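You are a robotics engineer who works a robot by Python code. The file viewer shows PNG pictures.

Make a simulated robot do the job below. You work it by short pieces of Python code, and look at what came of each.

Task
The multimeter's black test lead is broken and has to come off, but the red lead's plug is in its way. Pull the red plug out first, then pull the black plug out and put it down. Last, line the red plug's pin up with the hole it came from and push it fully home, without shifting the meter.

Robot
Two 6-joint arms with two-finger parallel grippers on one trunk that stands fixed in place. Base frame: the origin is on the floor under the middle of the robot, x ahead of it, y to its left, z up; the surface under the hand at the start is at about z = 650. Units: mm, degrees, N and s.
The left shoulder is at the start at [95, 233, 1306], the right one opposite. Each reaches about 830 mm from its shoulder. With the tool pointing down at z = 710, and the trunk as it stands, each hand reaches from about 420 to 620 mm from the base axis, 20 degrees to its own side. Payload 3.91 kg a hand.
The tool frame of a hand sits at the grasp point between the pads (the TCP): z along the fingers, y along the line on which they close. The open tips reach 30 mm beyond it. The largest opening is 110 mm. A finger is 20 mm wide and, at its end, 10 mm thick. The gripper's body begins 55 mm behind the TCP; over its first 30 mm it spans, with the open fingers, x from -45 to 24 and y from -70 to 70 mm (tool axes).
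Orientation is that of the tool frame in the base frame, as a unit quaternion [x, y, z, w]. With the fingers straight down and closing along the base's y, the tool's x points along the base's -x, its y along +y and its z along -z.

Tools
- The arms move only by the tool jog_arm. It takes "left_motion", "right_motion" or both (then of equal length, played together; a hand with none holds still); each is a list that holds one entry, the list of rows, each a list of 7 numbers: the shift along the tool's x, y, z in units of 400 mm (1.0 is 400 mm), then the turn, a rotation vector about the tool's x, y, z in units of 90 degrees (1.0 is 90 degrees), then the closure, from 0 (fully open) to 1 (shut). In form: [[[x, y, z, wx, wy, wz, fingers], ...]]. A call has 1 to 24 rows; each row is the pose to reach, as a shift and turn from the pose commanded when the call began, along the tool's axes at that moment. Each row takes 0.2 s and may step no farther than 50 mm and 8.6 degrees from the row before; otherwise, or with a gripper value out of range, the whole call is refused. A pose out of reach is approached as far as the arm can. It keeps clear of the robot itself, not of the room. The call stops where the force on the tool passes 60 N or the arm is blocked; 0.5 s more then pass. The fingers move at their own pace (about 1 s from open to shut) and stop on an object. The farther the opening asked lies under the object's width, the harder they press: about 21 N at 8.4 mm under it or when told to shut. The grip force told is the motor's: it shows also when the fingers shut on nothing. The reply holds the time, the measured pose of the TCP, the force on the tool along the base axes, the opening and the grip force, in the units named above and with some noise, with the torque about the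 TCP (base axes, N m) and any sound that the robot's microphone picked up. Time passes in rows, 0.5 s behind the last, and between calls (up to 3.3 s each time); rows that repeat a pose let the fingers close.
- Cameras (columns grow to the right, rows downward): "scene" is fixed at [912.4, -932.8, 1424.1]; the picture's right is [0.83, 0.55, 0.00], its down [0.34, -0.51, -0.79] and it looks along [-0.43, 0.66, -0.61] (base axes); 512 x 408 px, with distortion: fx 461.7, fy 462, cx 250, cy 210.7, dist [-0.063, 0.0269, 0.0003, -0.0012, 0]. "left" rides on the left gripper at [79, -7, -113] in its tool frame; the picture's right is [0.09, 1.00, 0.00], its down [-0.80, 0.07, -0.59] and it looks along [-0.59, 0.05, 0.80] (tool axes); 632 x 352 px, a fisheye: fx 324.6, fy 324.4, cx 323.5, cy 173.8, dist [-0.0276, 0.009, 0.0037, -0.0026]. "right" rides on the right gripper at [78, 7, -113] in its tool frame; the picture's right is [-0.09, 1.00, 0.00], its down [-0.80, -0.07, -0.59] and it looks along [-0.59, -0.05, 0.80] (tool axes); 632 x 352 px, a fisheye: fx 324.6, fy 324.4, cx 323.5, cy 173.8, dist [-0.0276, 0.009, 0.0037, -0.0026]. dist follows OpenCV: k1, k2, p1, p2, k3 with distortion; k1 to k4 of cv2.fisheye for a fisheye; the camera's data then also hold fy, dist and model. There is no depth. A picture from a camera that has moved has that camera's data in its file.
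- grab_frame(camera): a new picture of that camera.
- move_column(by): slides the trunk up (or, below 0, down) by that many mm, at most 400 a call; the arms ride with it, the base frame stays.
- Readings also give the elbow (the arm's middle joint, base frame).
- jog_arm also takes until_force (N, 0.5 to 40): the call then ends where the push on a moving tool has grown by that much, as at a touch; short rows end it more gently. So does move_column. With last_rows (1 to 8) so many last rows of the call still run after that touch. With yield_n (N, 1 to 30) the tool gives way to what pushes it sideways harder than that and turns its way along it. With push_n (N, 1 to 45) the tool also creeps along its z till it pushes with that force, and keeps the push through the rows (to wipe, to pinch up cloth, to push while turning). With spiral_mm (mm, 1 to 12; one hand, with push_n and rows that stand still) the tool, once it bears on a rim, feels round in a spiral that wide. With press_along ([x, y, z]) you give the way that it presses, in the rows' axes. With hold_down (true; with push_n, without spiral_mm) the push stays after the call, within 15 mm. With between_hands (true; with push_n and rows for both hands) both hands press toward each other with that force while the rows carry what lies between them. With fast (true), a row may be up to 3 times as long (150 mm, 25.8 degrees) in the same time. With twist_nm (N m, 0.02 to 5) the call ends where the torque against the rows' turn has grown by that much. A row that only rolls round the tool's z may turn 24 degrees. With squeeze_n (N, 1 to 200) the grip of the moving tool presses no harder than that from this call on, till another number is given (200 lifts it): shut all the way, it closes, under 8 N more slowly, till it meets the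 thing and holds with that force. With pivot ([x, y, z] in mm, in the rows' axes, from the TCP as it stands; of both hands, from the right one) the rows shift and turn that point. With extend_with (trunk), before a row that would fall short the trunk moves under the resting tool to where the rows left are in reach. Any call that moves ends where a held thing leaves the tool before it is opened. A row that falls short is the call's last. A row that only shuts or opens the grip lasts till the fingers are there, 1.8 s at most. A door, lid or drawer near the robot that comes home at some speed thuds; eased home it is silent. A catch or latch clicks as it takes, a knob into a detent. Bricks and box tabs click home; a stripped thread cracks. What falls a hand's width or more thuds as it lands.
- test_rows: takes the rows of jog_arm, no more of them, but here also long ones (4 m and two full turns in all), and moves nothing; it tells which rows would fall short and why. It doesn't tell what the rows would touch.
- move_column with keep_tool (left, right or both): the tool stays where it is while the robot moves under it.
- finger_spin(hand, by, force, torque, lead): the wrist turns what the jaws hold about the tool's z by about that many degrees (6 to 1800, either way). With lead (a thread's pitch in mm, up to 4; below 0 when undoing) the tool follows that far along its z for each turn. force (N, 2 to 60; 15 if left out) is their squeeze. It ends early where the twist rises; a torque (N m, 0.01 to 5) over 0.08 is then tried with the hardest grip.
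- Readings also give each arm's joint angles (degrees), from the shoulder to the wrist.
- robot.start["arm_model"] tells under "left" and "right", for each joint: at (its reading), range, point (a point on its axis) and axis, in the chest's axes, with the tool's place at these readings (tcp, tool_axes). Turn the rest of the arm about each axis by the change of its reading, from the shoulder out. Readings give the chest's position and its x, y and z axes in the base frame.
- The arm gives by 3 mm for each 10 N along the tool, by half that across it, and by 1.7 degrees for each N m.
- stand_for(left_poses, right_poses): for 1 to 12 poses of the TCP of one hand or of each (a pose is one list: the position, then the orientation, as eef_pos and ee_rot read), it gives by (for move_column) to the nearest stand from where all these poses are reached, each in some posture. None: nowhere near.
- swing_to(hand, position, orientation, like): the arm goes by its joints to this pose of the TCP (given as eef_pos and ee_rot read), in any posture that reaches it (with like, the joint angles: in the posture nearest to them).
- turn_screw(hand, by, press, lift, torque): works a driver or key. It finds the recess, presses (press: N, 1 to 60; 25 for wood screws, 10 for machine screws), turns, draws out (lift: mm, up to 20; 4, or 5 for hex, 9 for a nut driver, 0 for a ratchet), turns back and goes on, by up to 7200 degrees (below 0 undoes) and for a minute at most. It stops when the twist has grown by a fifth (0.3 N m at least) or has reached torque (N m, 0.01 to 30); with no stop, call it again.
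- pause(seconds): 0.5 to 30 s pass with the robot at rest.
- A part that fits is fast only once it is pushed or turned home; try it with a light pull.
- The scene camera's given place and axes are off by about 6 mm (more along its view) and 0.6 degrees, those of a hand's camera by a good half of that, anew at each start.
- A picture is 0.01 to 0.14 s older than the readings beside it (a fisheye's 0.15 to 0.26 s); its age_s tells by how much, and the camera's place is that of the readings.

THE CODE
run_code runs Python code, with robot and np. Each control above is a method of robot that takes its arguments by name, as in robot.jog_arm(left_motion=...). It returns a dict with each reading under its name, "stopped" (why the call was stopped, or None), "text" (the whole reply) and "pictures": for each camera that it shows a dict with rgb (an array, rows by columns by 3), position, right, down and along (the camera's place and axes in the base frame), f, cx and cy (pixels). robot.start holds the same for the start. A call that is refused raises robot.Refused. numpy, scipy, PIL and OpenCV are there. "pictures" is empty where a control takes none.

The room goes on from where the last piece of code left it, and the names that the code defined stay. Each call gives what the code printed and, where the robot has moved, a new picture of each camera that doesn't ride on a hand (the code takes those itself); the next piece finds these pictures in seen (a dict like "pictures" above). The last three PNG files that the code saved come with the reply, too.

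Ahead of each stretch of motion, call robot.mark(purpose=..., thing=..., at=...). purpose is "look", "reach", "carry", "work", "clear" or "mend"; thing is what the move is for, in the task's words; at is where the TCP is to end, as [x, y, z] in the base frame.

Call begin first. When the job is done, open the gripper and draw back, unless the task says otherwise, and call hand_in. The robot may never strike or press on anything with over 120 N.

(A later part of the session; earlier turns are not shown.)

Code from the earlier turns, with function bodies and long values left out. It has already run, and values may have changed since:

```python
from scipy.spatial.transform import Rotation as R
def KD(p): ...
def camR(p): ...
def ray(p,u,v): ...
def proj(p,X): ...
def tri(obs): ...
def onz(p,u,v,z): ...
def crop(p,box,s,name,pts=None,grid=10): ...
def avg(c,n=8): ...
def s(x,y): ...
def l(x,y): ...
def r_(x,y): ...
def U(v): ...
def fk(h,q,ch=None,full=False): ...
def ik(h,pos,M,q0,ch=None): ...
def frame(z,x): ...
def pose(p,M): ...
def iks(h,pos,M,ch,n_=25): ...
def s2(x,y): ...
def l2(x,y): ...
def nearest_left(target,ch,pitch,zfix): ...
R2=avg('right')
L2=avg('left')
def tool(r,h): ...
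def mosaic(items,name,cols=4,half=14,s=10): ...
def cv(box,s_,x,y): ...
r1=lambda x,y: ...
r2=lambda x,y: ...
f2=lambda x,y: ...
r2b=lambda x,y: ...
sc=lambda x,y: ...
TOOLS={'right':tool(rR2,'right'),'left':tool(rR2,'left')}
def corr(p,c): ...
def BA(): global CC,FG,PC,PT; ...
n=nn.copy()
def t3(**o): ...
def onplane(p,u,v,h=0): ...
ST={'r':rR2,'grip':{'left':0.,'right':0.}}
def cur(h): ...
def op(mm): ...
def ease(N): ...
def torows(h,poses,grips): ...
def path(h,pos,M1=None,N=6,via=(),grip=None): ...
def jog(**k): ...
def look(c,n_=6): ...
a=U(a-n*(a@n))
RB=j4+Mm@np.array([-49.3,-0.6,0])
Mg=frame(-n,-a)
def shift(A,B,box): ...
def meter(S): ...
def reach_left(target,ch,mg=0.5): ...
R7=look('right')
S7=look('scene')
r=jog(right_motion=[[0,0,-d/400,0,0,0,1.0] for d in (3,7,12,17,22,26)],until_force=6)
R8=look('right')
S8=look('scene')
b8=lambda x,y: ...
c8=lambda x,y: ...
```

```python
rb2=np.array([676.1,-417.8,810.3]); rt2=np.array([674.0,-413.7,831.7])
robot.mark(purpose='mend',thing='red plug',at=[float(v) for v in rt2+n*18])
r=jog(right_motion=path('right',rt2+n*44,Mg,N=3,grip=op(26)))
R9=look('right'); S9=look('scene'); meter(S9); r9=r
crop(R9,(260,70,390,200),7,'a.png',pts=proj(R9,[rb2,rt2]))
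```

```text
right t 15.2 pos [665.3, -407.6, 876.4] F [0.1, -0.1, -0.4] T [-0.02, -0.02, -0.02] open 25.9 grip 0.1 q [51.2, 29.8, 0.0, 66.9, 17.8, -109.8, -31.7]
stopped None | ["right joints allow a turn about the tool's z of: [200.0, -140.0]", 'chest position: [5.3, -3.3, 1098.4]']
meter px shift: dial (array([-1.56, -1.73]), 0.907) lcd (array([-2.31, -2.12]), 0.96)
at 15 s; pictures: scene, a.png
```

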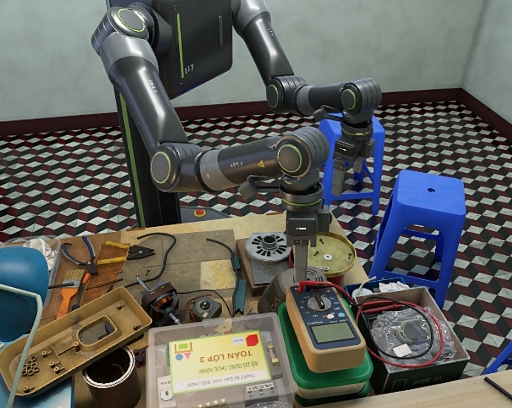

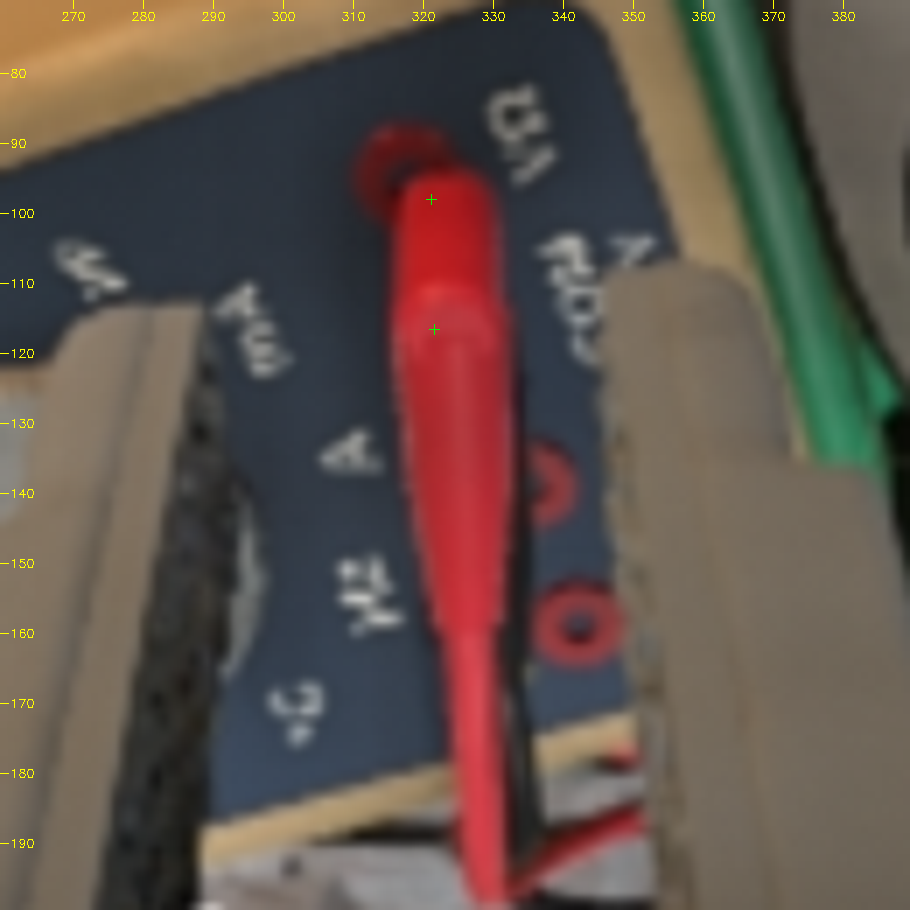

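```python
MOUNT={}
for h,p in [('right',R2),('left',L2)]:
    t,M=TOOLS[h]; q=corr(p,CC[h]); MOUNT[h]=dict(q); MOUNT[h]['position']=M.T@(q['position']-t)
    for k in('right','down','along'): MOUNT[h][k]=M.T@q[k]
# finger midline seen by the camera
print('mid',onz(MOUNT['right'],316.6,110,30.3),onz(MOUNT['right'],320,143,30.3),'held top',onz(MOUNT['right'],318.3,143,17.6))
MOUNT['right']['position']=MOUNT['right']['position']+[0,1.3,0]
top=onz(MOUNT['right'],324.3,116.7,45.5); end=onz(MOUNT['right'],326.8,158.5,50); print(top,end)
t,M=cur('right'); W=t+M@top; ax=U(n+a*np.tan(np.radians(3))); a2=U(M@(end-top)); Mg2=frame(-ax,-a2)
G2=W+ax*16.5+Mg2[:,0]*4; print(W,G2)
r=jog(right_motion=path('right',G2,Mg2,N=4,grip=op(22)))
R10=look('right'); S10=look('scene')
crop(R10,(260,70,390,200),7,'a.png',pts=proj(MOUNT['right'],[[-4,0,16.5],[-4,0,40.5]])); crop(S10,(275,250,385,385),7,'b.png')
```

```text
mid [ 9.9  -0.04 30.3 ] [-9.01 -0.08 30.3 ] held top [-1.23 -0.19 17.6 ]
[-1.72  4.23 45.5 ] [-32.28   3.27  50.  ]
[ 672.01 -409.97  831.23] [ 666.6  -408.8   847.28]
right t 16.2 pos [667.5, -409.8, 846.0] F [0.0, 0.9, 0.1] T [-0.03, -0.01, 0.0] open 22.1 grip 0.0 q [50.7, 27.9, 0.0, 62.6, 13.8, -107.4, -31.3]
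stopped None | ["right joints allow a turn about the tool's z of: [200.0, -140.0]", 'chest position: [5.4, -3.3, 1098.4]']
at 16 s; pictures: scene, a.png, b.png
```

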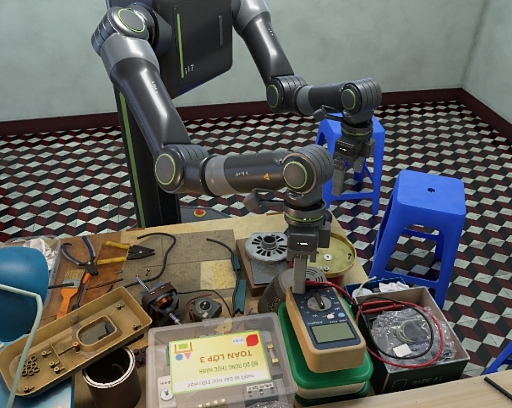

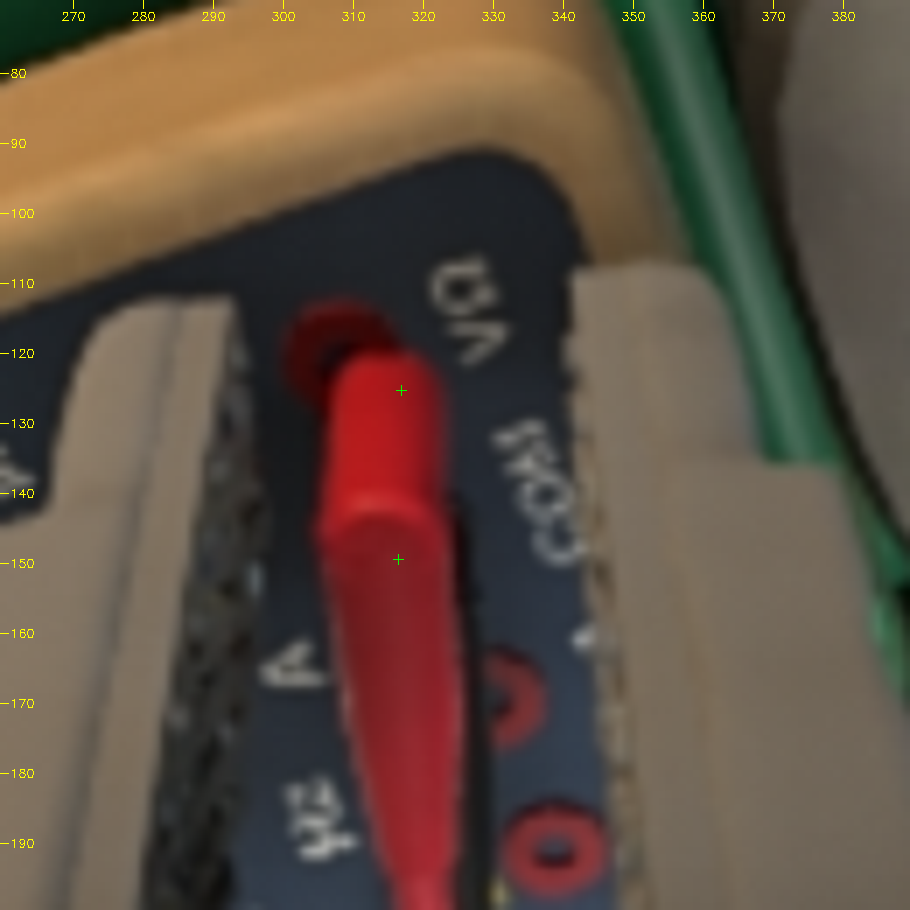

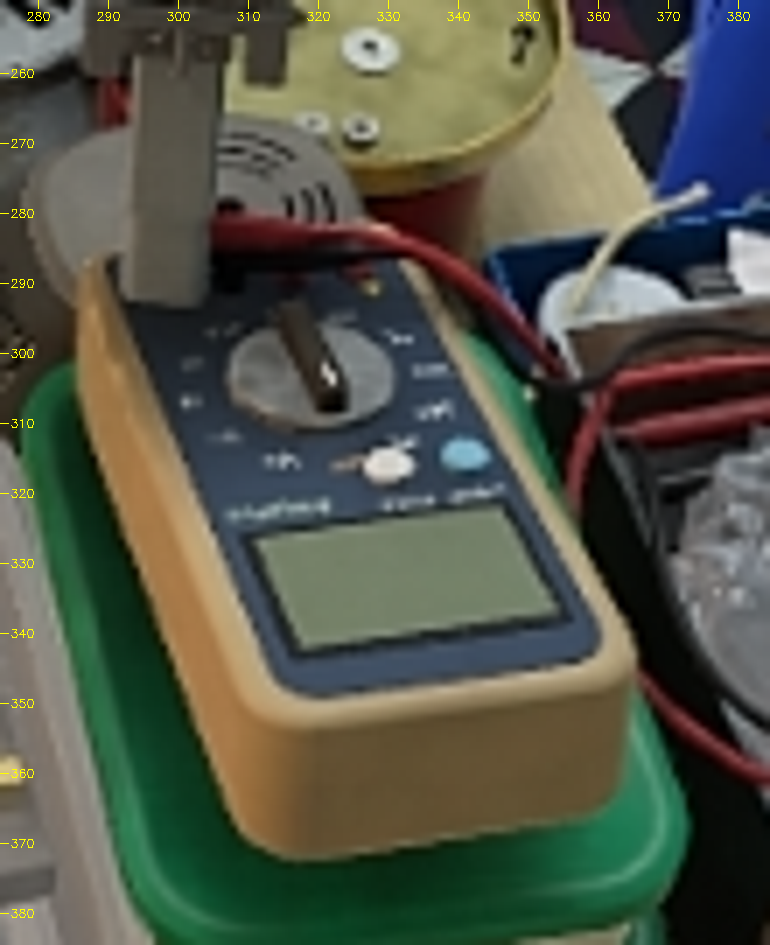

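```python
MOUNT['right']['position']=MOUNT['right']['position']-[0,1.3,0]
print(np.array([robot.grab_frame(camera='right')['pictures']['right']['position'] for i in range(4)]))
top=onz(MOUNT['right'],314.3,147.3,15.5); print(top)
dy=float(top[1]+.2)/400
r=jog(right_motion=[[0,dy,0,0,0,0,op(22)],[0,dy,0,0,0,0,1.0]])
R11=look('right')
if 6<r['right_opening']<10:
    t,M=cur('right'); robot.mark(purpose='work',thing='red plug',at=[float(v) for v in t-M[:,2]*32])
    r=jog(right_motion=[[0,0,-d/400,0,0,0,1.0] for d in (4,10,18,26,32)],until_force=6)
R12=look('right'); S12=look('scene'); meter(S12); r12=r
crop(R11,(260,70,390,200),7,'a.png');crop(R12,(260,70,390,200),7,'b.png'); crop(S12,(275,245,365,320),11,'c.png')
```

```text
[[ 580.9 -418.   952.2]
 [ 580.9 -418.   952.2]
 [ 580.9 -418.   952.2]
 [ 580.9 -418.   952.2]]
[-2.12 -2.14 15.5 ]
right t 17.3 pos [668.0, -408.7, 845.8] F [0.0, 0.3, 0.0] T [-0.02, 0.0, 0.01] open 7.9 grip 20.9 q [51.0, 27.9, 0.0, 62.0, 13.8, -107.1, -31.4]
stopped None | ["right joints allow a turn about the tool's z of: [200.0, -140.0]", 'chest position: [5.3, -3.3, 1098.4]']
right t 19.0 pos [664.1, -404.6, 877.6] F [0.0, -0.4, 0.6] T [0.01, 0.0, 0.01] open 7.9 grip 21.2 q [52.5, 28.7, 0.0, 65.6, 14.5, -112.1, -30.8]
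stopped None | ["right joints allow a turn about the tool's z of: [200.0, -140.0]", 'chest position: [5.3, -3.2, 1098.4]']
meter px shift: dial (array([-1.54, -1.72]), 0.911) lcd (array([-2.31, -2.12]), 0.961)
at 19 s; pictures: scene, a.png, b.png, c.png
```

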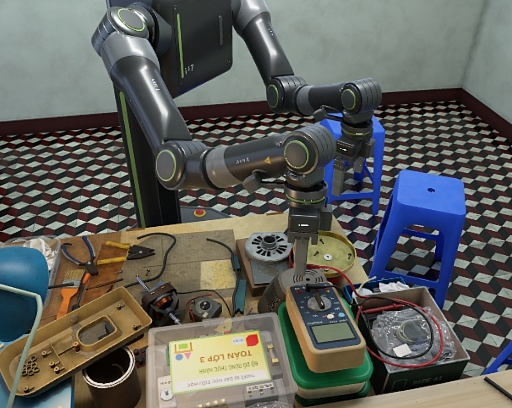

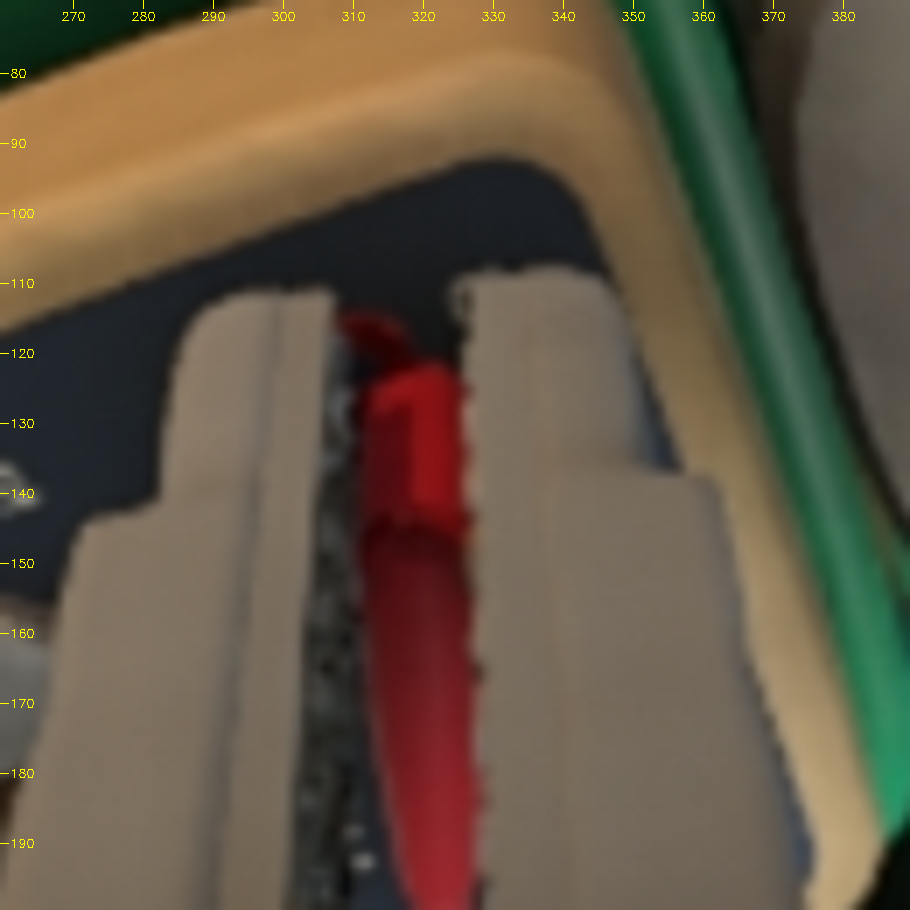

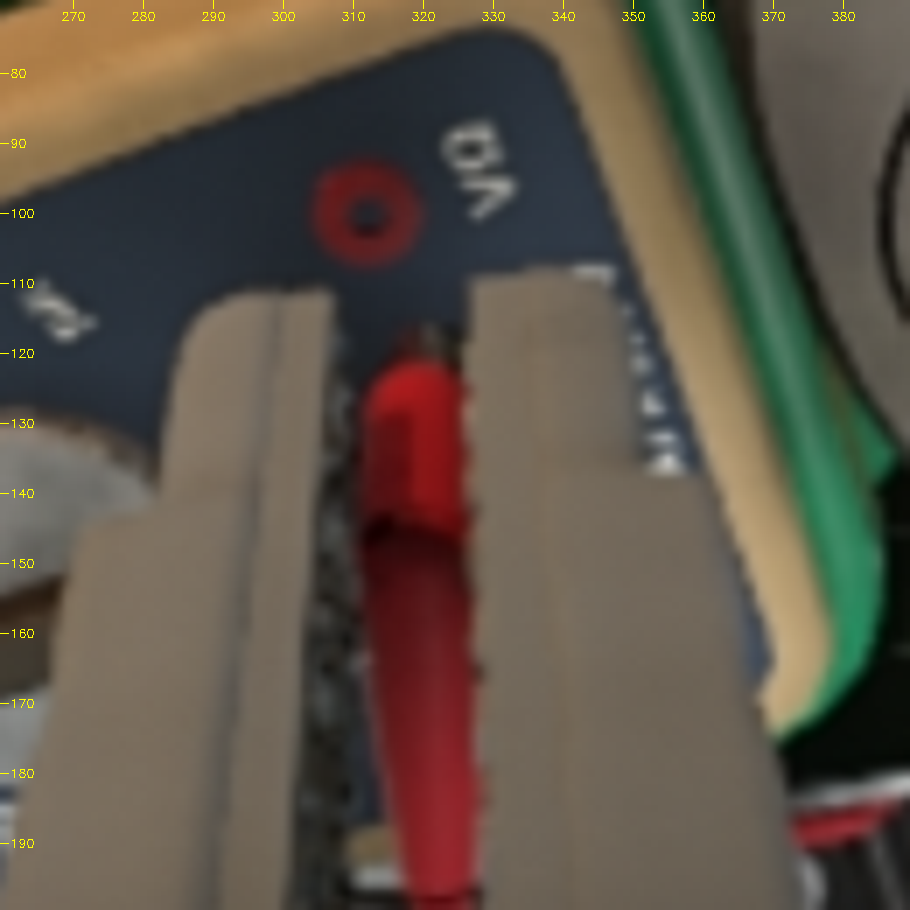

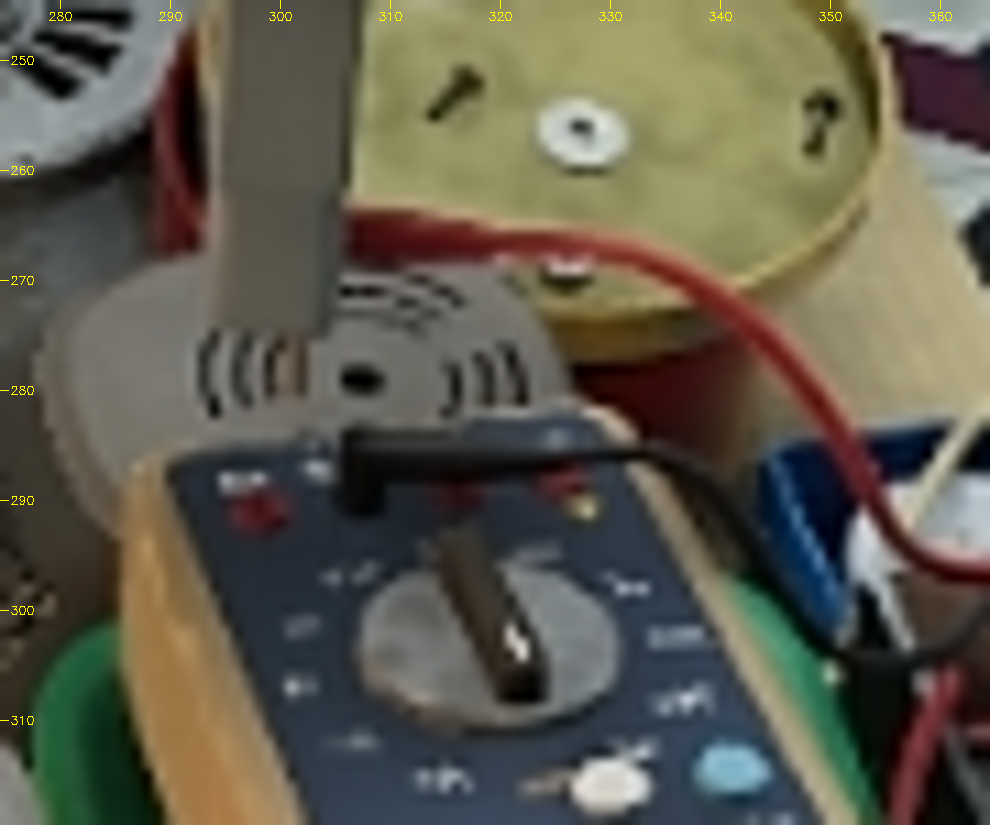

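```python
print('plug in tool: top',onz(MOUNT['right'],318.5,149.5,15.5),'base',onz(MOUNT['right'],318.7,128,39.5),'tip',onz(MOUNT['right'],319.5,119,50))
print('wire',tri([(PC['S0'],*s2(440,100)[1:]),(PC['L0'],*l2(1068,103)[1:])]),tri([(PC['R1'],*r1(970,325)),(PC['L0'],*l2(550,104)[1:])]))
print('phone',tri([(PC['R0'],*f2(909,184)),(PC['R1'],*f2(1123,54))]))
ch=np.array(ST['r']['chest position'])
def az(d,p=0): return np.array([np.cos(np.radians(d))*np.cos(np.radians(p)),np.sin(np.radians(d))*np.cos(np.radians(p)),-np.sin(np.radians(p))])
HP=np.array([672,-258,830.])   # point on the plug's axis in the left fingers' middle plane
zL=az(-63,4); ML=frame(zL,[0,0,1]); up=ML[:,0]
MH=frame(-up,-az(3)); PH=HP+up*41.5+MH[:,0]*3
PL=HP-zL*20; PLpre=PL-zL*42
qL,e=ik('left',PL,ML,[62,-21,0,20,110,-35,62],ch); print(qL,e)
qLp,e=ik('left',PLpre,ML,qL,ch); print(qLp,e)
print(ik('right',PH,MH,ST['r']['right_joint angles'],ch))
q0=np.array(ST['r']['left_joint angles']); print(fk('left',q0,ch)[0],cur('left')[0])
for s_ in np.linspace(0,1,9):
    p,m,pts=fk('left',q0+(qLp-q0)*s_,ch,True); print(p,m[:,2],min((p+m@[x,y,z])[2] for x,y,z in[(10,65,30),(10,-65,30),(-10,65,30),(-10,-65,30),(-45,70,-55),(-45,-70,-55)]).round(),pts[5])
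```

```text
plug in tool: top [-3.51 -0.31 15.5 ] base [-5.19 -0.42 39.5 ] tip [-5.19 -0.   50.  ]
wire (array([ 744.11, -171.03,  670.51]), [0.5, 0.5]) (array([ 736.01, -315.49,  698.29]), [0.5, 0.5])
phone (array([ 527.23, -123.81,  659.29]), [0.8, 0.8])
[ 52.65 -21.89   0.    31.01  85.92 -33.52  81.97] 1.9794110933159977e-13
[ 41.02 -21.79   0.    51.09  68.27 -40.43  97.59] 3.5621273822873114e-13
(array([  59.76,   17.34,    0.  ,   54.6 ,   21.82, -115.  ,    3.38]), np.float64(5.987008038025321))
[593.9  -43.71 836.42] [598.4 -45.5 833.3]
[593.9  -43.71 836.42] [ 0.  0. -1.] 806.0 [ 593.46  -43.88 1026.33]
[597.31 -80.59 817.56] [ 0.02 -0.2  -0.98] 775.0 [ 592.71  -42.59 1003.57]
[ 598.21 -117.32  806.96] [ 0.04 -0.4  -0.92] 753.0 [590.9  -41.29 980.83]
[ 598.66 -150.96  804.41] [ 0.06 -0.58 -0.81] 742.0 [588.03 -40.   958.16]
[ 600.67 -178.87  808.52] [ 0.09 -0.74 -0.67] 743.0 [584.11 -38.73 935.61]
[ 605.84 -198.94  816.87] [ 0.14 -0.85 -0.51] 755.0 [579.14 -37.49 913.23]
[ 615.01 -209.81  826.29] [ 0.22 -0.91 -0.34] 774.0 [573.12 -36.29 891.08]
[ 628.09 -211.    833.24] [ 0.33 -0.93 -0.19] 781.0 [566.07 -35.14 869.19]
[ 643.92 -202.89  834.32] [ 0.45 -0.89 -0.07] 793.0 [558.01 -34.05 847.63]
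at 19 s; pictures: none, as the robot has not moved
```

```python
HP=np.array([680,-254,818.])
zL=az(-62,-1); ML=frame(zL,[0,0,1]); up=ML[:,0]
MH=frame(-up,-az(3)); PH=HP+up*41.5+MH[:,0]*5
PL=HP-zL*20; PLpre=PL-zL*38
qL,e=ik('left',PL,ML,qL,ch); print(qL,e)
qLp,e=ik('left',PLpre,ML,qL,ch); print(qLp,e)
print(ik('right',PH,MH,ST['r']['right_joint angles'],ch))
N=17
tl,Ml=cur('left'); tr,Mr=cur('right')
rl=path('left',PLpre,ML,N=N,via=[np.array([630,-130,850.])],grip=op(30))
rr=path('right',PH,MH,N=N,via=[tr+[0,60,12]])
def unrow(h,row):
    t,M=cur(h); return t+M@np.array(row[:3])*400,M@R.from_rotvec(np.array(row[3:6])*90,degrees=True).as_matrix()
q=np.array(ST['r']['left_joint angles']); q2=np.array(ST['r']['right_joint angles'])
for a_,b_ in zip(rl,rr):
    p,m=unrow('left',a_); q,e=ik('left',p,m,q,ch); p2,m2=unrow('right',b_); q2,e2=ik('right',p2,m2,q2,ch)
    print(p.round(),q.round(),round(e,1),min((p+m@[x,y,z])[2] for x,y,z in[(10,65,30),(10,-65,30),(-10,65,30),(-10,-65,30),(-45,70,-55),(-45,-70,-55)]).round(),'|',p2.round(),q2[5].round(),round(e2,1))
print(robot.test_rows(left_motion=[rl+torows('left',[(PL,ML),(PL,ML)],[op(30),1.0])],right_motion=[rr+[rr[-1]]*2])['text'])
```

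```text
[ 62.82 -20.34   0.     7.01 122.22 -38.12  48.61] 1.0544513145886294
[ 63.3  -17.81   0.     2.   125.65 -46.52  44.79] 22.036236627834633
(array([  58.18,   14.66,    0.  ,   57.54,   15.  , -114.54,    3.17]), np.float64(4.3181227847177473e-13))
[601. -51. 834.] [  60.  -18.    0.   55.    0. -112.   31.] 0.0 801.0 | [ 664. -400.  878.] -111.0 0.0
[603. -59. 836.] [  61.  -17.    0.   53.    7. -111.   36.] 0.0 798.0 | [ 664. -395.  879.] -112.0 0.0
[606. -67. 837.] [  62.  -15.    0.   50.   14. -109.   42.] 0.0 794.0 | [ 664. -389.  880.] -112.0 0.0
[610. -77. 838.] [  63.  -14.    0.   48.   21. -106.   48.] 0.0 791.0 | [ 664. -381.  881.] -113.0 0.0
[614. -87. 839.] [  63.  -13.    0.   46.   28. -102.   54.] 0.0 788.0 | [ 665. -372.  881.] -114.0 0.0
[618. -98. 839.] [ 63. -12.   0.  44.  35. -98.  59.] 0.0 785.0 | [ 665. -363.  881.] -114.0 0.0
[ 622. -110.  839.] [ 62. -11.   0.  43.  41. -93.  64.] 0.0 784.0 | [ 666. -353.  881.] -115.0 0.0
[ 626. -121.  838.] [ 60. -11.   0.  43.  47. -88.  69.] 0.0 783.0 | [ 666. -342.  880.] -115.0 1.5
[ 630. -133.  837.] [ 58. -11.   0.  43.  53. -82.  73.] 0.0 784.0 | [ 667. -331.  878.] -115.0 2.8
[ 634. -144.  835.] [ 55. -11.   0.  44.  57. -76.  77.] 0.0 786.0 | [ 668. -320.  877.] -115.0 3.5
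[ 637. -155.  833.] [ 53. -12.   0.  45.  62. -70.  80.] 0.0 788.0 | [ 669. -309.  874.] -115.0 3.8
[ 641. -165.  830.] [ 50. -14.   0.  45.  66. -63.  82.] 0.0 783.0 | [ 670. -297.  872.] -115.0 3.5
[ 644. -175.  828.] [ 48. -15.   0.  45.  70. -57.  84.] 0.0 778.0 | [ 671. -287.  869.] -115.0 2.9
[ 647. -184.  825.] [ 46. -17.   0.  44.  74. -51.  84.] 0.0 775.0 | [ 672. -277.  867.] -115.0 1.8
[ 649. -191.  822.] [ 45. -18.   0.  43.  79. -46.  83.] 0.0 773.0 | [ 673. -268.  864.] -115.0 0.6
[ 651. -198.  819.] [ 44. -19.   0.  42.  84. -41.  81.] 0.0 771.0 | [ 674. -260.  861.] -115.0 0.0
[ 653. -203.  817.] [ 44. -20.   0.  40.  89. -38.  78.] 0.0 771.0 | [ 675. -254.  859.] -115.0 0.0
left hand would fall short: row 16, 17, 18, 19 (row 16: the arm would meet the robot's body; short by 6.0 mm and 5.0 degrees; another posture of the arm reaches the last pose; with extend_with the robot looks for a place from which the rows are in reach)
right hand would fall short: row 9, 10, 11, 12, 13 (row 9: joint 5 at its end (1 is at the shoulder); short by 12.0 mm and 2.0 degrees; another posture of the arm reaches the last pose; with extend_with the robot looks for a place from which the rows are in reach)
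at 19 s; pictures: scene
```

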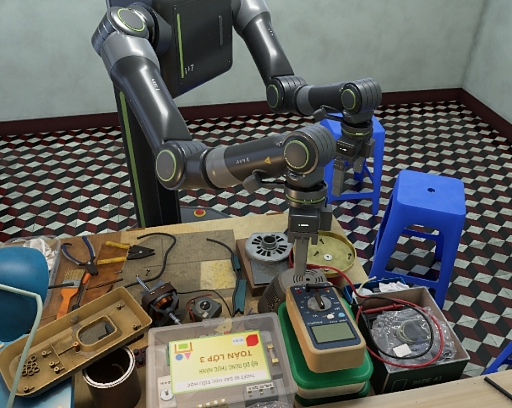

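```python
def plan(HP,azd,pit,back=35,N=17):
    zL=az(azd,pit); ML=frame(zL,[0,0,1]); up=ML[:,0]
    MH=frame(-up,-az(3)); PH=HP+up*41.5+MH[:,0]*5
    PL=HP-zL*20; PLpre=PL-zL*back
    rl=path('left',PLpre,ML,N=N,via=[np.array([640,-120,850.])],grip=op(30))
    return zL,ML,MH,PH,PL,PLpre,rl
for HPc in [(680,-254,818),(690,-240,818),(700,-230,818),(685,-235,818),(705,-215,818)]:
  for azd in(-55,-65,-75):
    zL,ML,MH,PH,PL,PLpre,rl=plan(np.array(HPc,float),azd,-1)
    q1,e1=ik('left',PLpre,ML,[48,-17,0,40,85,-38,80],ch); q2,e2=ik('left',PL,ML,q1,ch)
    print(HPc,azd,q1.round(),q2.round(),round(e2,1),robot.test_rows(left_motion=[rl+torows('left',[(PL,ML)],[op(30)])])['text'][:150])
```

```text
(680, -254, 818) -55 [ 41. -23.   0.  44.  87. -31.  78.] [ 52. -23.   0.  25. 111. -28.  56.] 1.1 left hand would fall short: row 14, 15, 16, 17, 18 (row 14: the arm would meet the robot's body; short by 8.0 mm and 6.0 degrees; the last pose is in 
(680, -254, 818) -65 [ 48. -19.   0.  34.  94. -41.  75.] [ 63. -20.   0.   7. 119. -40.  52.] 5.4 left hand would fall short: row 18 (row 18: the arm is stretched; short by 4.0 mm and 0.0 degrees; the last pose is in reach with the trunk moved by -
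(680, -254, 818) -75 [ 63. -15.   0.   7. 110. -53.  60.] [ 65. -18.   0.   7. 110. -47.  60.] 22.3 left hand would fall short: row 16, 17, 18 (row 16: the arm is stretched; short by 6.0 mm and 3.0 degrees; the last pose is in reach with the trunk mo
(690, -240, 818) -55 [ 40. -22.   0.  45.  86. -31.  80.] [ 53. -22.   0.  25. 111. -29.  58.] 0.0 left hand would fall short: row 15, 16, 17, 18 (row 15: the arm would meet the robot's body; short by 8.0 mm and 7.0 degrees; the last pose is in reac
(690, -240, 818) -65 [ 49. -17.   0.  33.  96. -42.  74.] [ 63. -18.   0.   7. 118. -41.  53.] 6.6 left hand would fall short: row 18 (row 18: the arm is stretched; short by 7.0 mm and 0.0 degrees; the last pose is in reach with the trunk moved by -
(690, -240, 818) -75 [ 63. -14.   0.   7. 110. -53.  61.] [ 65. -16.   0.   7. 110. -48.  61.] 24.0 left hand would fall short: row 15, 16, 17, 18 (row 15: the arm is stretched; short by 11.0 mm and 6.0 degrees; the last pose is in reach with the tru
(700, -230, 818) -55 [ 42. -20.   0.  44.  88. -32.  79.] [ 55. -20.   0.  21. 115. -30.  55.] 0.0 left hand would fall short: row 16, 17, 18 (row 16: the arm would meet the robot's body; short by 8.0 mm and 7.0 degrees; the last pose is in reach wi
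(700, -230, 818) -65 [ 51. -16.   0.  30.  99. -43.  72.] [ 64. -17.   0.   7. 117. -42.  54.] 9.6 left hand would fall short: row 18 (row 18: the arm is stretched; short by 12.0 mm and 0.0 degrees; the last pose is in reach with the trunk moved by 
(700, -230, 818) -75 [ 64. -12.   0.   7. 109. -54.  61.] [ 65. -15.   0.   7. 109. -48.  62.] 27.2 left hand would fall short: row 12, 13, 14, 15, 16, 17, 18 (row 12: the arm is stretched; short by 10.0 mm and 6.0 degrees; the last pose is in reach 
(685, -235, 818) -55 [ 38. -22.   0.  48.  82. -32.  82.] [ 49. -22.   0.  31. 103. -29.  65.] 0.0 left hand would fall short: row 15, 16, 17, 18 (row 15: the arm would meet the robot's body; short by 9.0 mm and 9.0 degrees; the last pose is in reac
(685, -235, 818) -65 [ 46. -17.   0.  37.  92. -42.  77.] [ 63. -18.   0.   7. 118. -42.  53.] 1.5 every row is in reach
(685, -235, 818) -75 [ 63. -13.   0.   7. 110. -55.  61.] [ 64. -16.   0.   7. 110. -49.  61.] 19.1 left hand would fall short: row 18 (row 18: the arm is stretched; short by 37.0 mm and 0.0 degrees; the last pose is in reach with the trunk moved by 
(705, -215, 818) -55 [ 41. -19.   0.  45.  88. -33.  80.] [ 53. -19.   0.  25. 110. -31.  60.] 0.0 left hand would fall short: row 17 (row 17: the arm would meet the robot's body; short by 7.0 mm and 7.0 degrees; another posture of the arm reaches t
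(705, -215, 818) -65 [ 50. -14.   0.  31.  98. -44.  73.] [ 64. -16.   0.   7. 117. -43.  55.] 7.7 left hand would fall short: row 18 (row 18: the arm is stretched; short by 9.0 mm and 0.0 degrees; the last pose is in reach with the trunk moved by -
(705, -215, 818) -75 [ 64. -11.   0.   7. 109. -55.  62.] [ 65. -14.   0.   7. 109. -50.  62.] 25.8 left hand would fall short: row 12, 13, 14, 15, 16, 17, 18 (row 12: joint 3 at its end (1 is at the shoulder); short by 10.0 mm and 6.0 degrees; the l
at 19 s; pictures: scene
```

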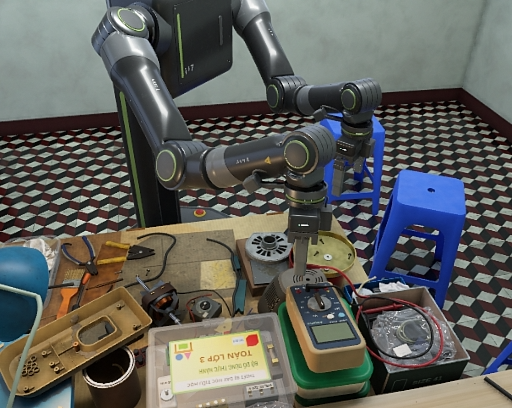

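```python
HP=np.array([680,-238,822.])
zL=az(-62,0); up=U(np.array([0,0,1.])-0.13*az(28)); ML=frame(zL,up); up=ML[:,0]
MH=frame(-up,-az(3)); PH=HP+up*41.5+MH[:,0]*5
PL=HP-zL*20; PHpre=PH+zL*28+up*7
N=16
rl=path('left',PL,ML,N=N,via=[np.array([645,-120,855.])],grip=op(32))
rr=path('right',PHpre,MH,N=N,via=[tr+[12,70,3]])
q=np.array(ST['r']['left_joint angles']); q2=np.array(ST['r']['right_joint angles'])
for a_,b_ in zip(rl,rr):
    p,m=unrow('left',a_); q,e=ik('left',p,m,q,ch); p2,m2=unrow('right',b_); q2,e2=ik('right',p2,m2,q2,ch)
    print(p.round(),q.round(),round(e,1),min((p+m@[x,y,z])[2] for x,y,z in[(10,65,30),(10,-65,30),(-10,65,30),(-10,-65,30),(-45,70,-55),(-45,-70,-55)]).round(),'|',p2.round(),q2[5].round(),round(e2,1))
print(robot.test_rows(left_motion=[rl+[rl[-1],rl[-1][:6]+[op(8)]]],right_motion=[rr+torows('right',[(PH,MH)]*2,[1.,1.])])['text'])
```

```text
[602. -51. 835.] [  60.  -18.    0.   55.    1. -112.   31.] 0.0 801.0 | [ 665. -399.  878.] -111.0 0.0
[606. -58. 837.] [  61.  -17.    0.   53.    7. -110.   36.] 0.0 798.0 | [ 666. -393.  878.] -111.0 0.0
[611. -67. 838.] [  62.  -15.    0.   50.   15. -108.   42.] 0.0 795.0 | [ 667. -385.  878.] -112.0 0.0
[616. -77. 840.] [  63.  -13.    0.   47.   22. -104.   48.] 0.0 791.0 | [ 669. -376.  878.] -112.0 0.0
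[622. -88. 841.] [  64.  -12.    0.   45.   30. -100.   54.] 0.0 788.0 | [ 670. -367.  878.] -112.0 0.0
[ 628. -100.  842.] [ 63. -11.   0.  43.  37. -95.  59.] 0.0 786.0 | [ 672. -356.  878.] -112.0 0.0
[ 634. -113.  842.] [ 62. -11.   0.  42.  43. -89.  63.] 0.0 784.0 | [ 673. -346.  878.] -112.0 0.0
[ 640. -126.  841.] [ 61. -10.   0.  41.  49. -83.  68.] 0.0 784.0 | [ 675. -335.  877.] -112.0 0.0
[ 645. -140.  840.] [ 59. -11.   0.  41.  55. -77.  71.] 0.0 785.0 | [ 676. -324.  876.] -112.0 0.0
[ 650. -154.  838.] [ 57. -12.   0.  40.  60. -70.  74.] 0.0 787.0 | [ 677. -314.  875.] -112.0 0.0
[ 655. -168.  836.] [ 55. -13.   0.  40.  65. -63.  76.] 0.0 787.0 | [ 679. -303.  875.] -112.0 0.0
[ 659. -181.  833.] [ 53. -14.   0.  39.  70. -56.  77.] 0.0 780.0 | [ 680. -294.  873.] -112.0 0.0
[ 663. -193.  830.] [ 52. -16.   0.  37.  76. -49.  75.] 0.0 775.0 | [ 681. -285.  872.] -112.0 0.0
[ 666. -204.  827.] [ 52. -17.   0.  34.  83. -43.  72.] 0.0 772.0 | [ 682. -277.  871.] -111.0 0.0
[ 669. -213.  824.] [ 52. -19.   0.  30.  91. -39.  68.] 0.0 770.0 | [ 682. -271.  870.] -111.0 0.0
[ 671. -220.  822.] [ 53. -20.   0.  27. 100. -36.  61.] 0.0 768.0 | [ 683. -266.  870.] -111.0 0.0
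every row is in reach
at 19 s; pictures: scene
```

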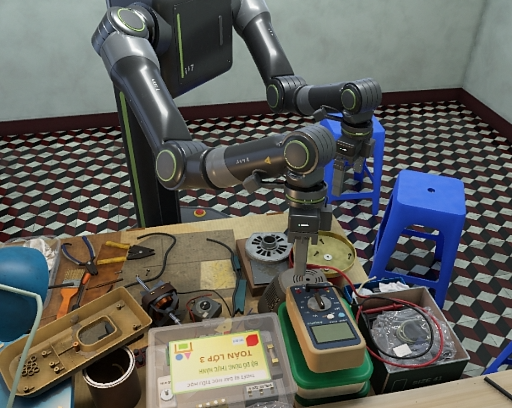

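```python
robot.mark(purpose='carry',thing='red plug',at=[float(v) for v in PH])
rr=path('right',PHpre,MH,N=N,via=[tr+[4,70,8]])
r=jog(left_motion=rl,right_motion=rr); r13=r
R13=look('right'); S13=look('scene'); L13=look('left'); meter(S13)
crop(R13,(0,0,632,352),2,'a.png',grid=50); crop(L13,(0,0,632,352),2,'b.png',grid=50); crop(S13,(270,150,470,400),4,'c.png',grid=20)
```

```text
Traceback (most recent call last):
  File "code30", line 4, in <module>
    r=jog(left_motion=rl,right_motion=rr); r13=r
  File "code15", line 18, in jog
    r=robot.jog_arm(**{a_:([v] if a_.endswith('_motion') else v) for a_,v in k.items()}); ST['r']=r
Refused: row 5 steps farther than a row can; nothing moved
at 19 s; pictures: scene
```

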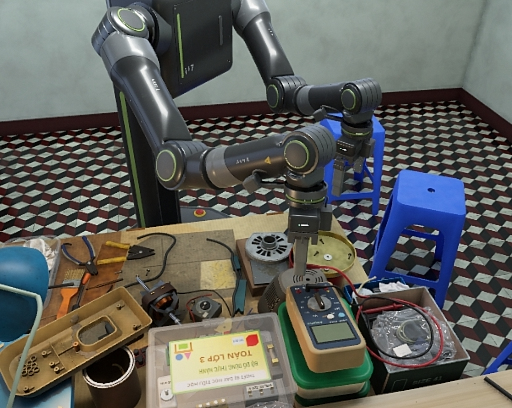

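```python
ang=np.degrees(R.from_matrix(cur('left')[1].T@ML).magnitude()); N=int(np.ceil(ang*1.25/8.4)); print(ang,N)
rl=path('left',PL,ML,N=N,via=[np.array([645,-120,855.])],grip=op(32))
rr=path('right',PHpre,MH,N=N,via=[tr+[4,70,8]])
r=jog(left_motion=rl,right_motion=rr); r13=r
R13=look('right'); S13=look('scene'); L13=look('left'); meter(S13)
crop(R13,(0,0,632,352),2,'a.png',grid=50); crop(L13,(0,0,632,352),2,'b.png',grid=50); crop(S13,(270,150,470,400),4,'c.png',grid=20)
```

```text
132.638136847301 20
left t 23.5 pos [671.3, -217.7, 822.6] F [0.9, 0.9, -0.5] T [0.0, -0.03, 0.01] open 32.2 grip 0.0 q [50.8, -19.7, 0.0, 31.4, 93.6, -36.9, 66.7]
right t 23.5 pos [682.7, -266.6, 870.6] F [0.4, 0.3, -0.7] T [-0.02, 0.03, -0.02] open 7.9 grip 21.2 q [56.0, 17.9, 0.0, 63.7, 21.3, -112.2, 4.5]
stopped None | ["left hand out of reach, approached as far as the arm can: row 20 (row 20: the arm would meet the robot's body; short by 3.0 mm and 2.0 degrees)", "left joints allow a turn about the tool's z of: [240.0, -100.0]", "right joints allow a turn about the tool's z of: [160.0, -170.0]", 'chest position: [6.4, -2.3, 1097.9]']
meter px shift: dial (array([-1.46, -1.8 ]), 0.955) lcd (array([-2.33, -2.12]), 0.961)
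at 24 s; pictures: scene, a.png, b.png, c.png
```

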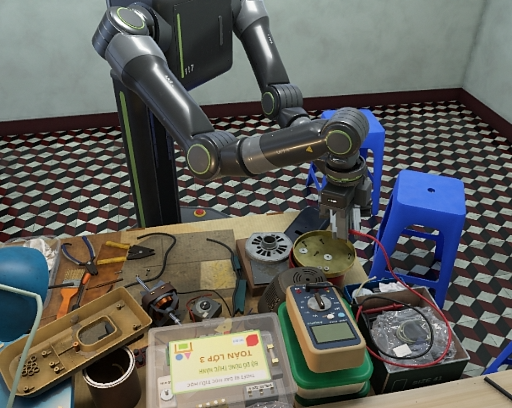

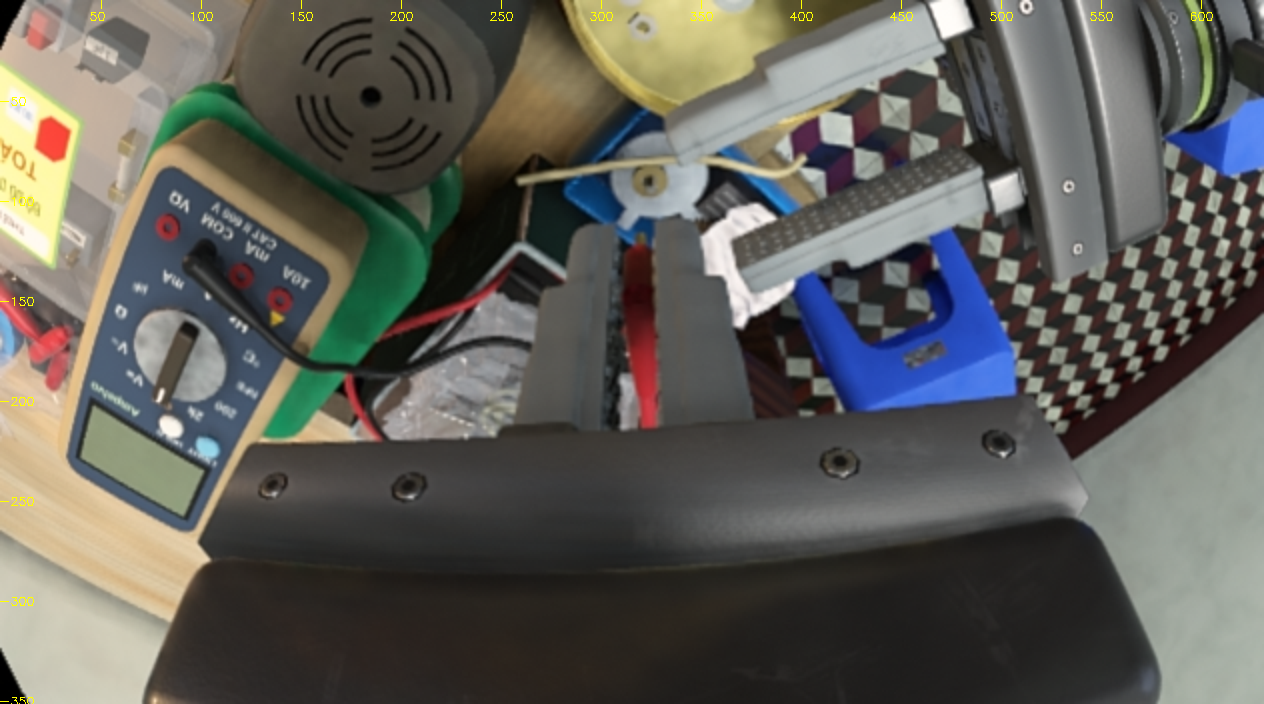

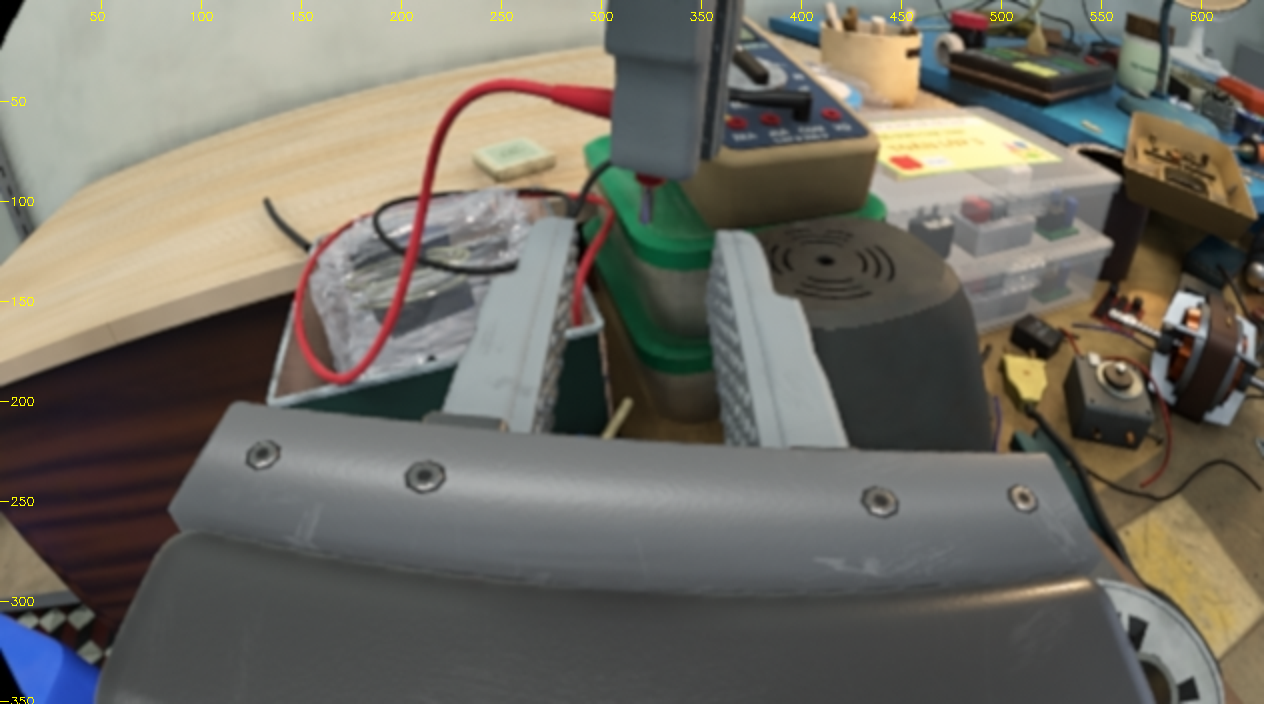

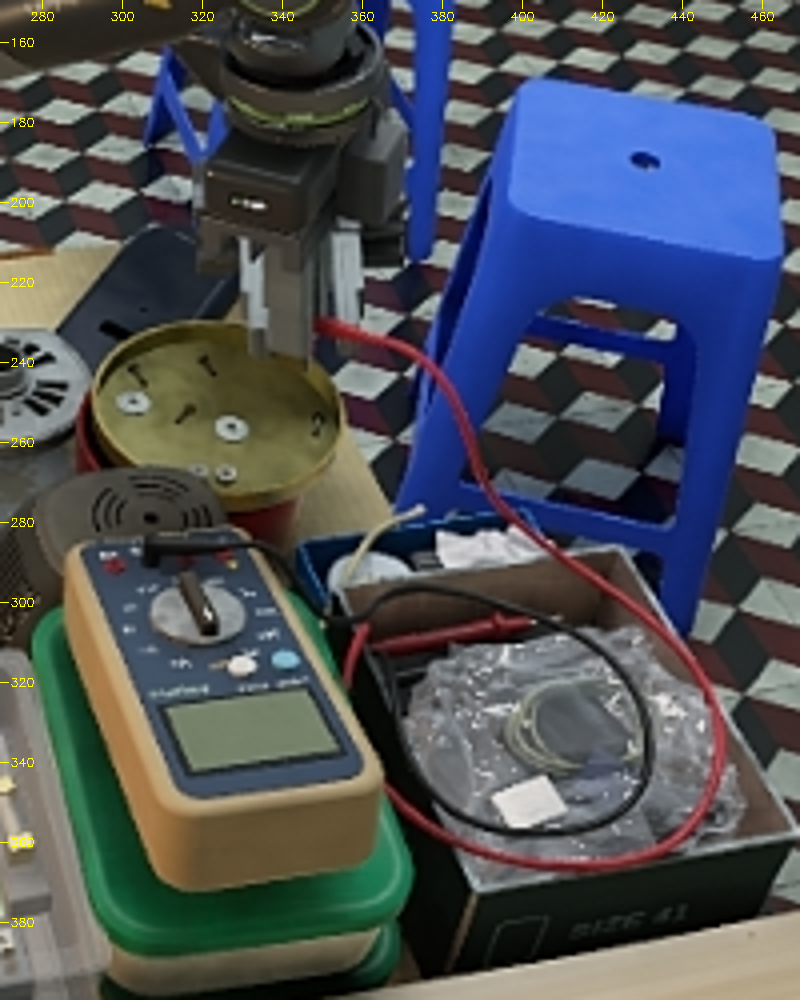

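```python
tl,Ml=cur('left'); tr,Mr=cur('right')
print(robot.test_rows(left_motion=[[[0,0,0,0,0,0,op(32)]]])['text'], tl-PL,R.from_matrix(ML.T@Ml).as_rotvec(degrees=True))
def tips(h,r=None):
    r=ST['r'] if r is None else r; t,M=tool(r,h); w=r[h+'_opening']/2+1.1
    return [t+M@np.array([x,y*(w+d),30.3]) for x in(9.4,-9.4) for y in(-1,1) for d in (0,8)]
crop(R13,(290,40,410,170),8,'a.png',pts=proj(R13,tips('left')))
pl=[tr+Mr@np.array(v) for v in([-5.2,0,39.5],[-5.2,0,51])]
crop(L13,(265,30,385,160),8,'b.png',pts=proj(L13,tips('right')+pl))
crop(R13,(60,85,190,200),8,'c.png')
```

```text
every row is in reach [0.69 2.64 0.6 ] [-1.25 -0.59  0.8 ]
at 24 s; pictures: scene, a.png, b.png, c.png
```

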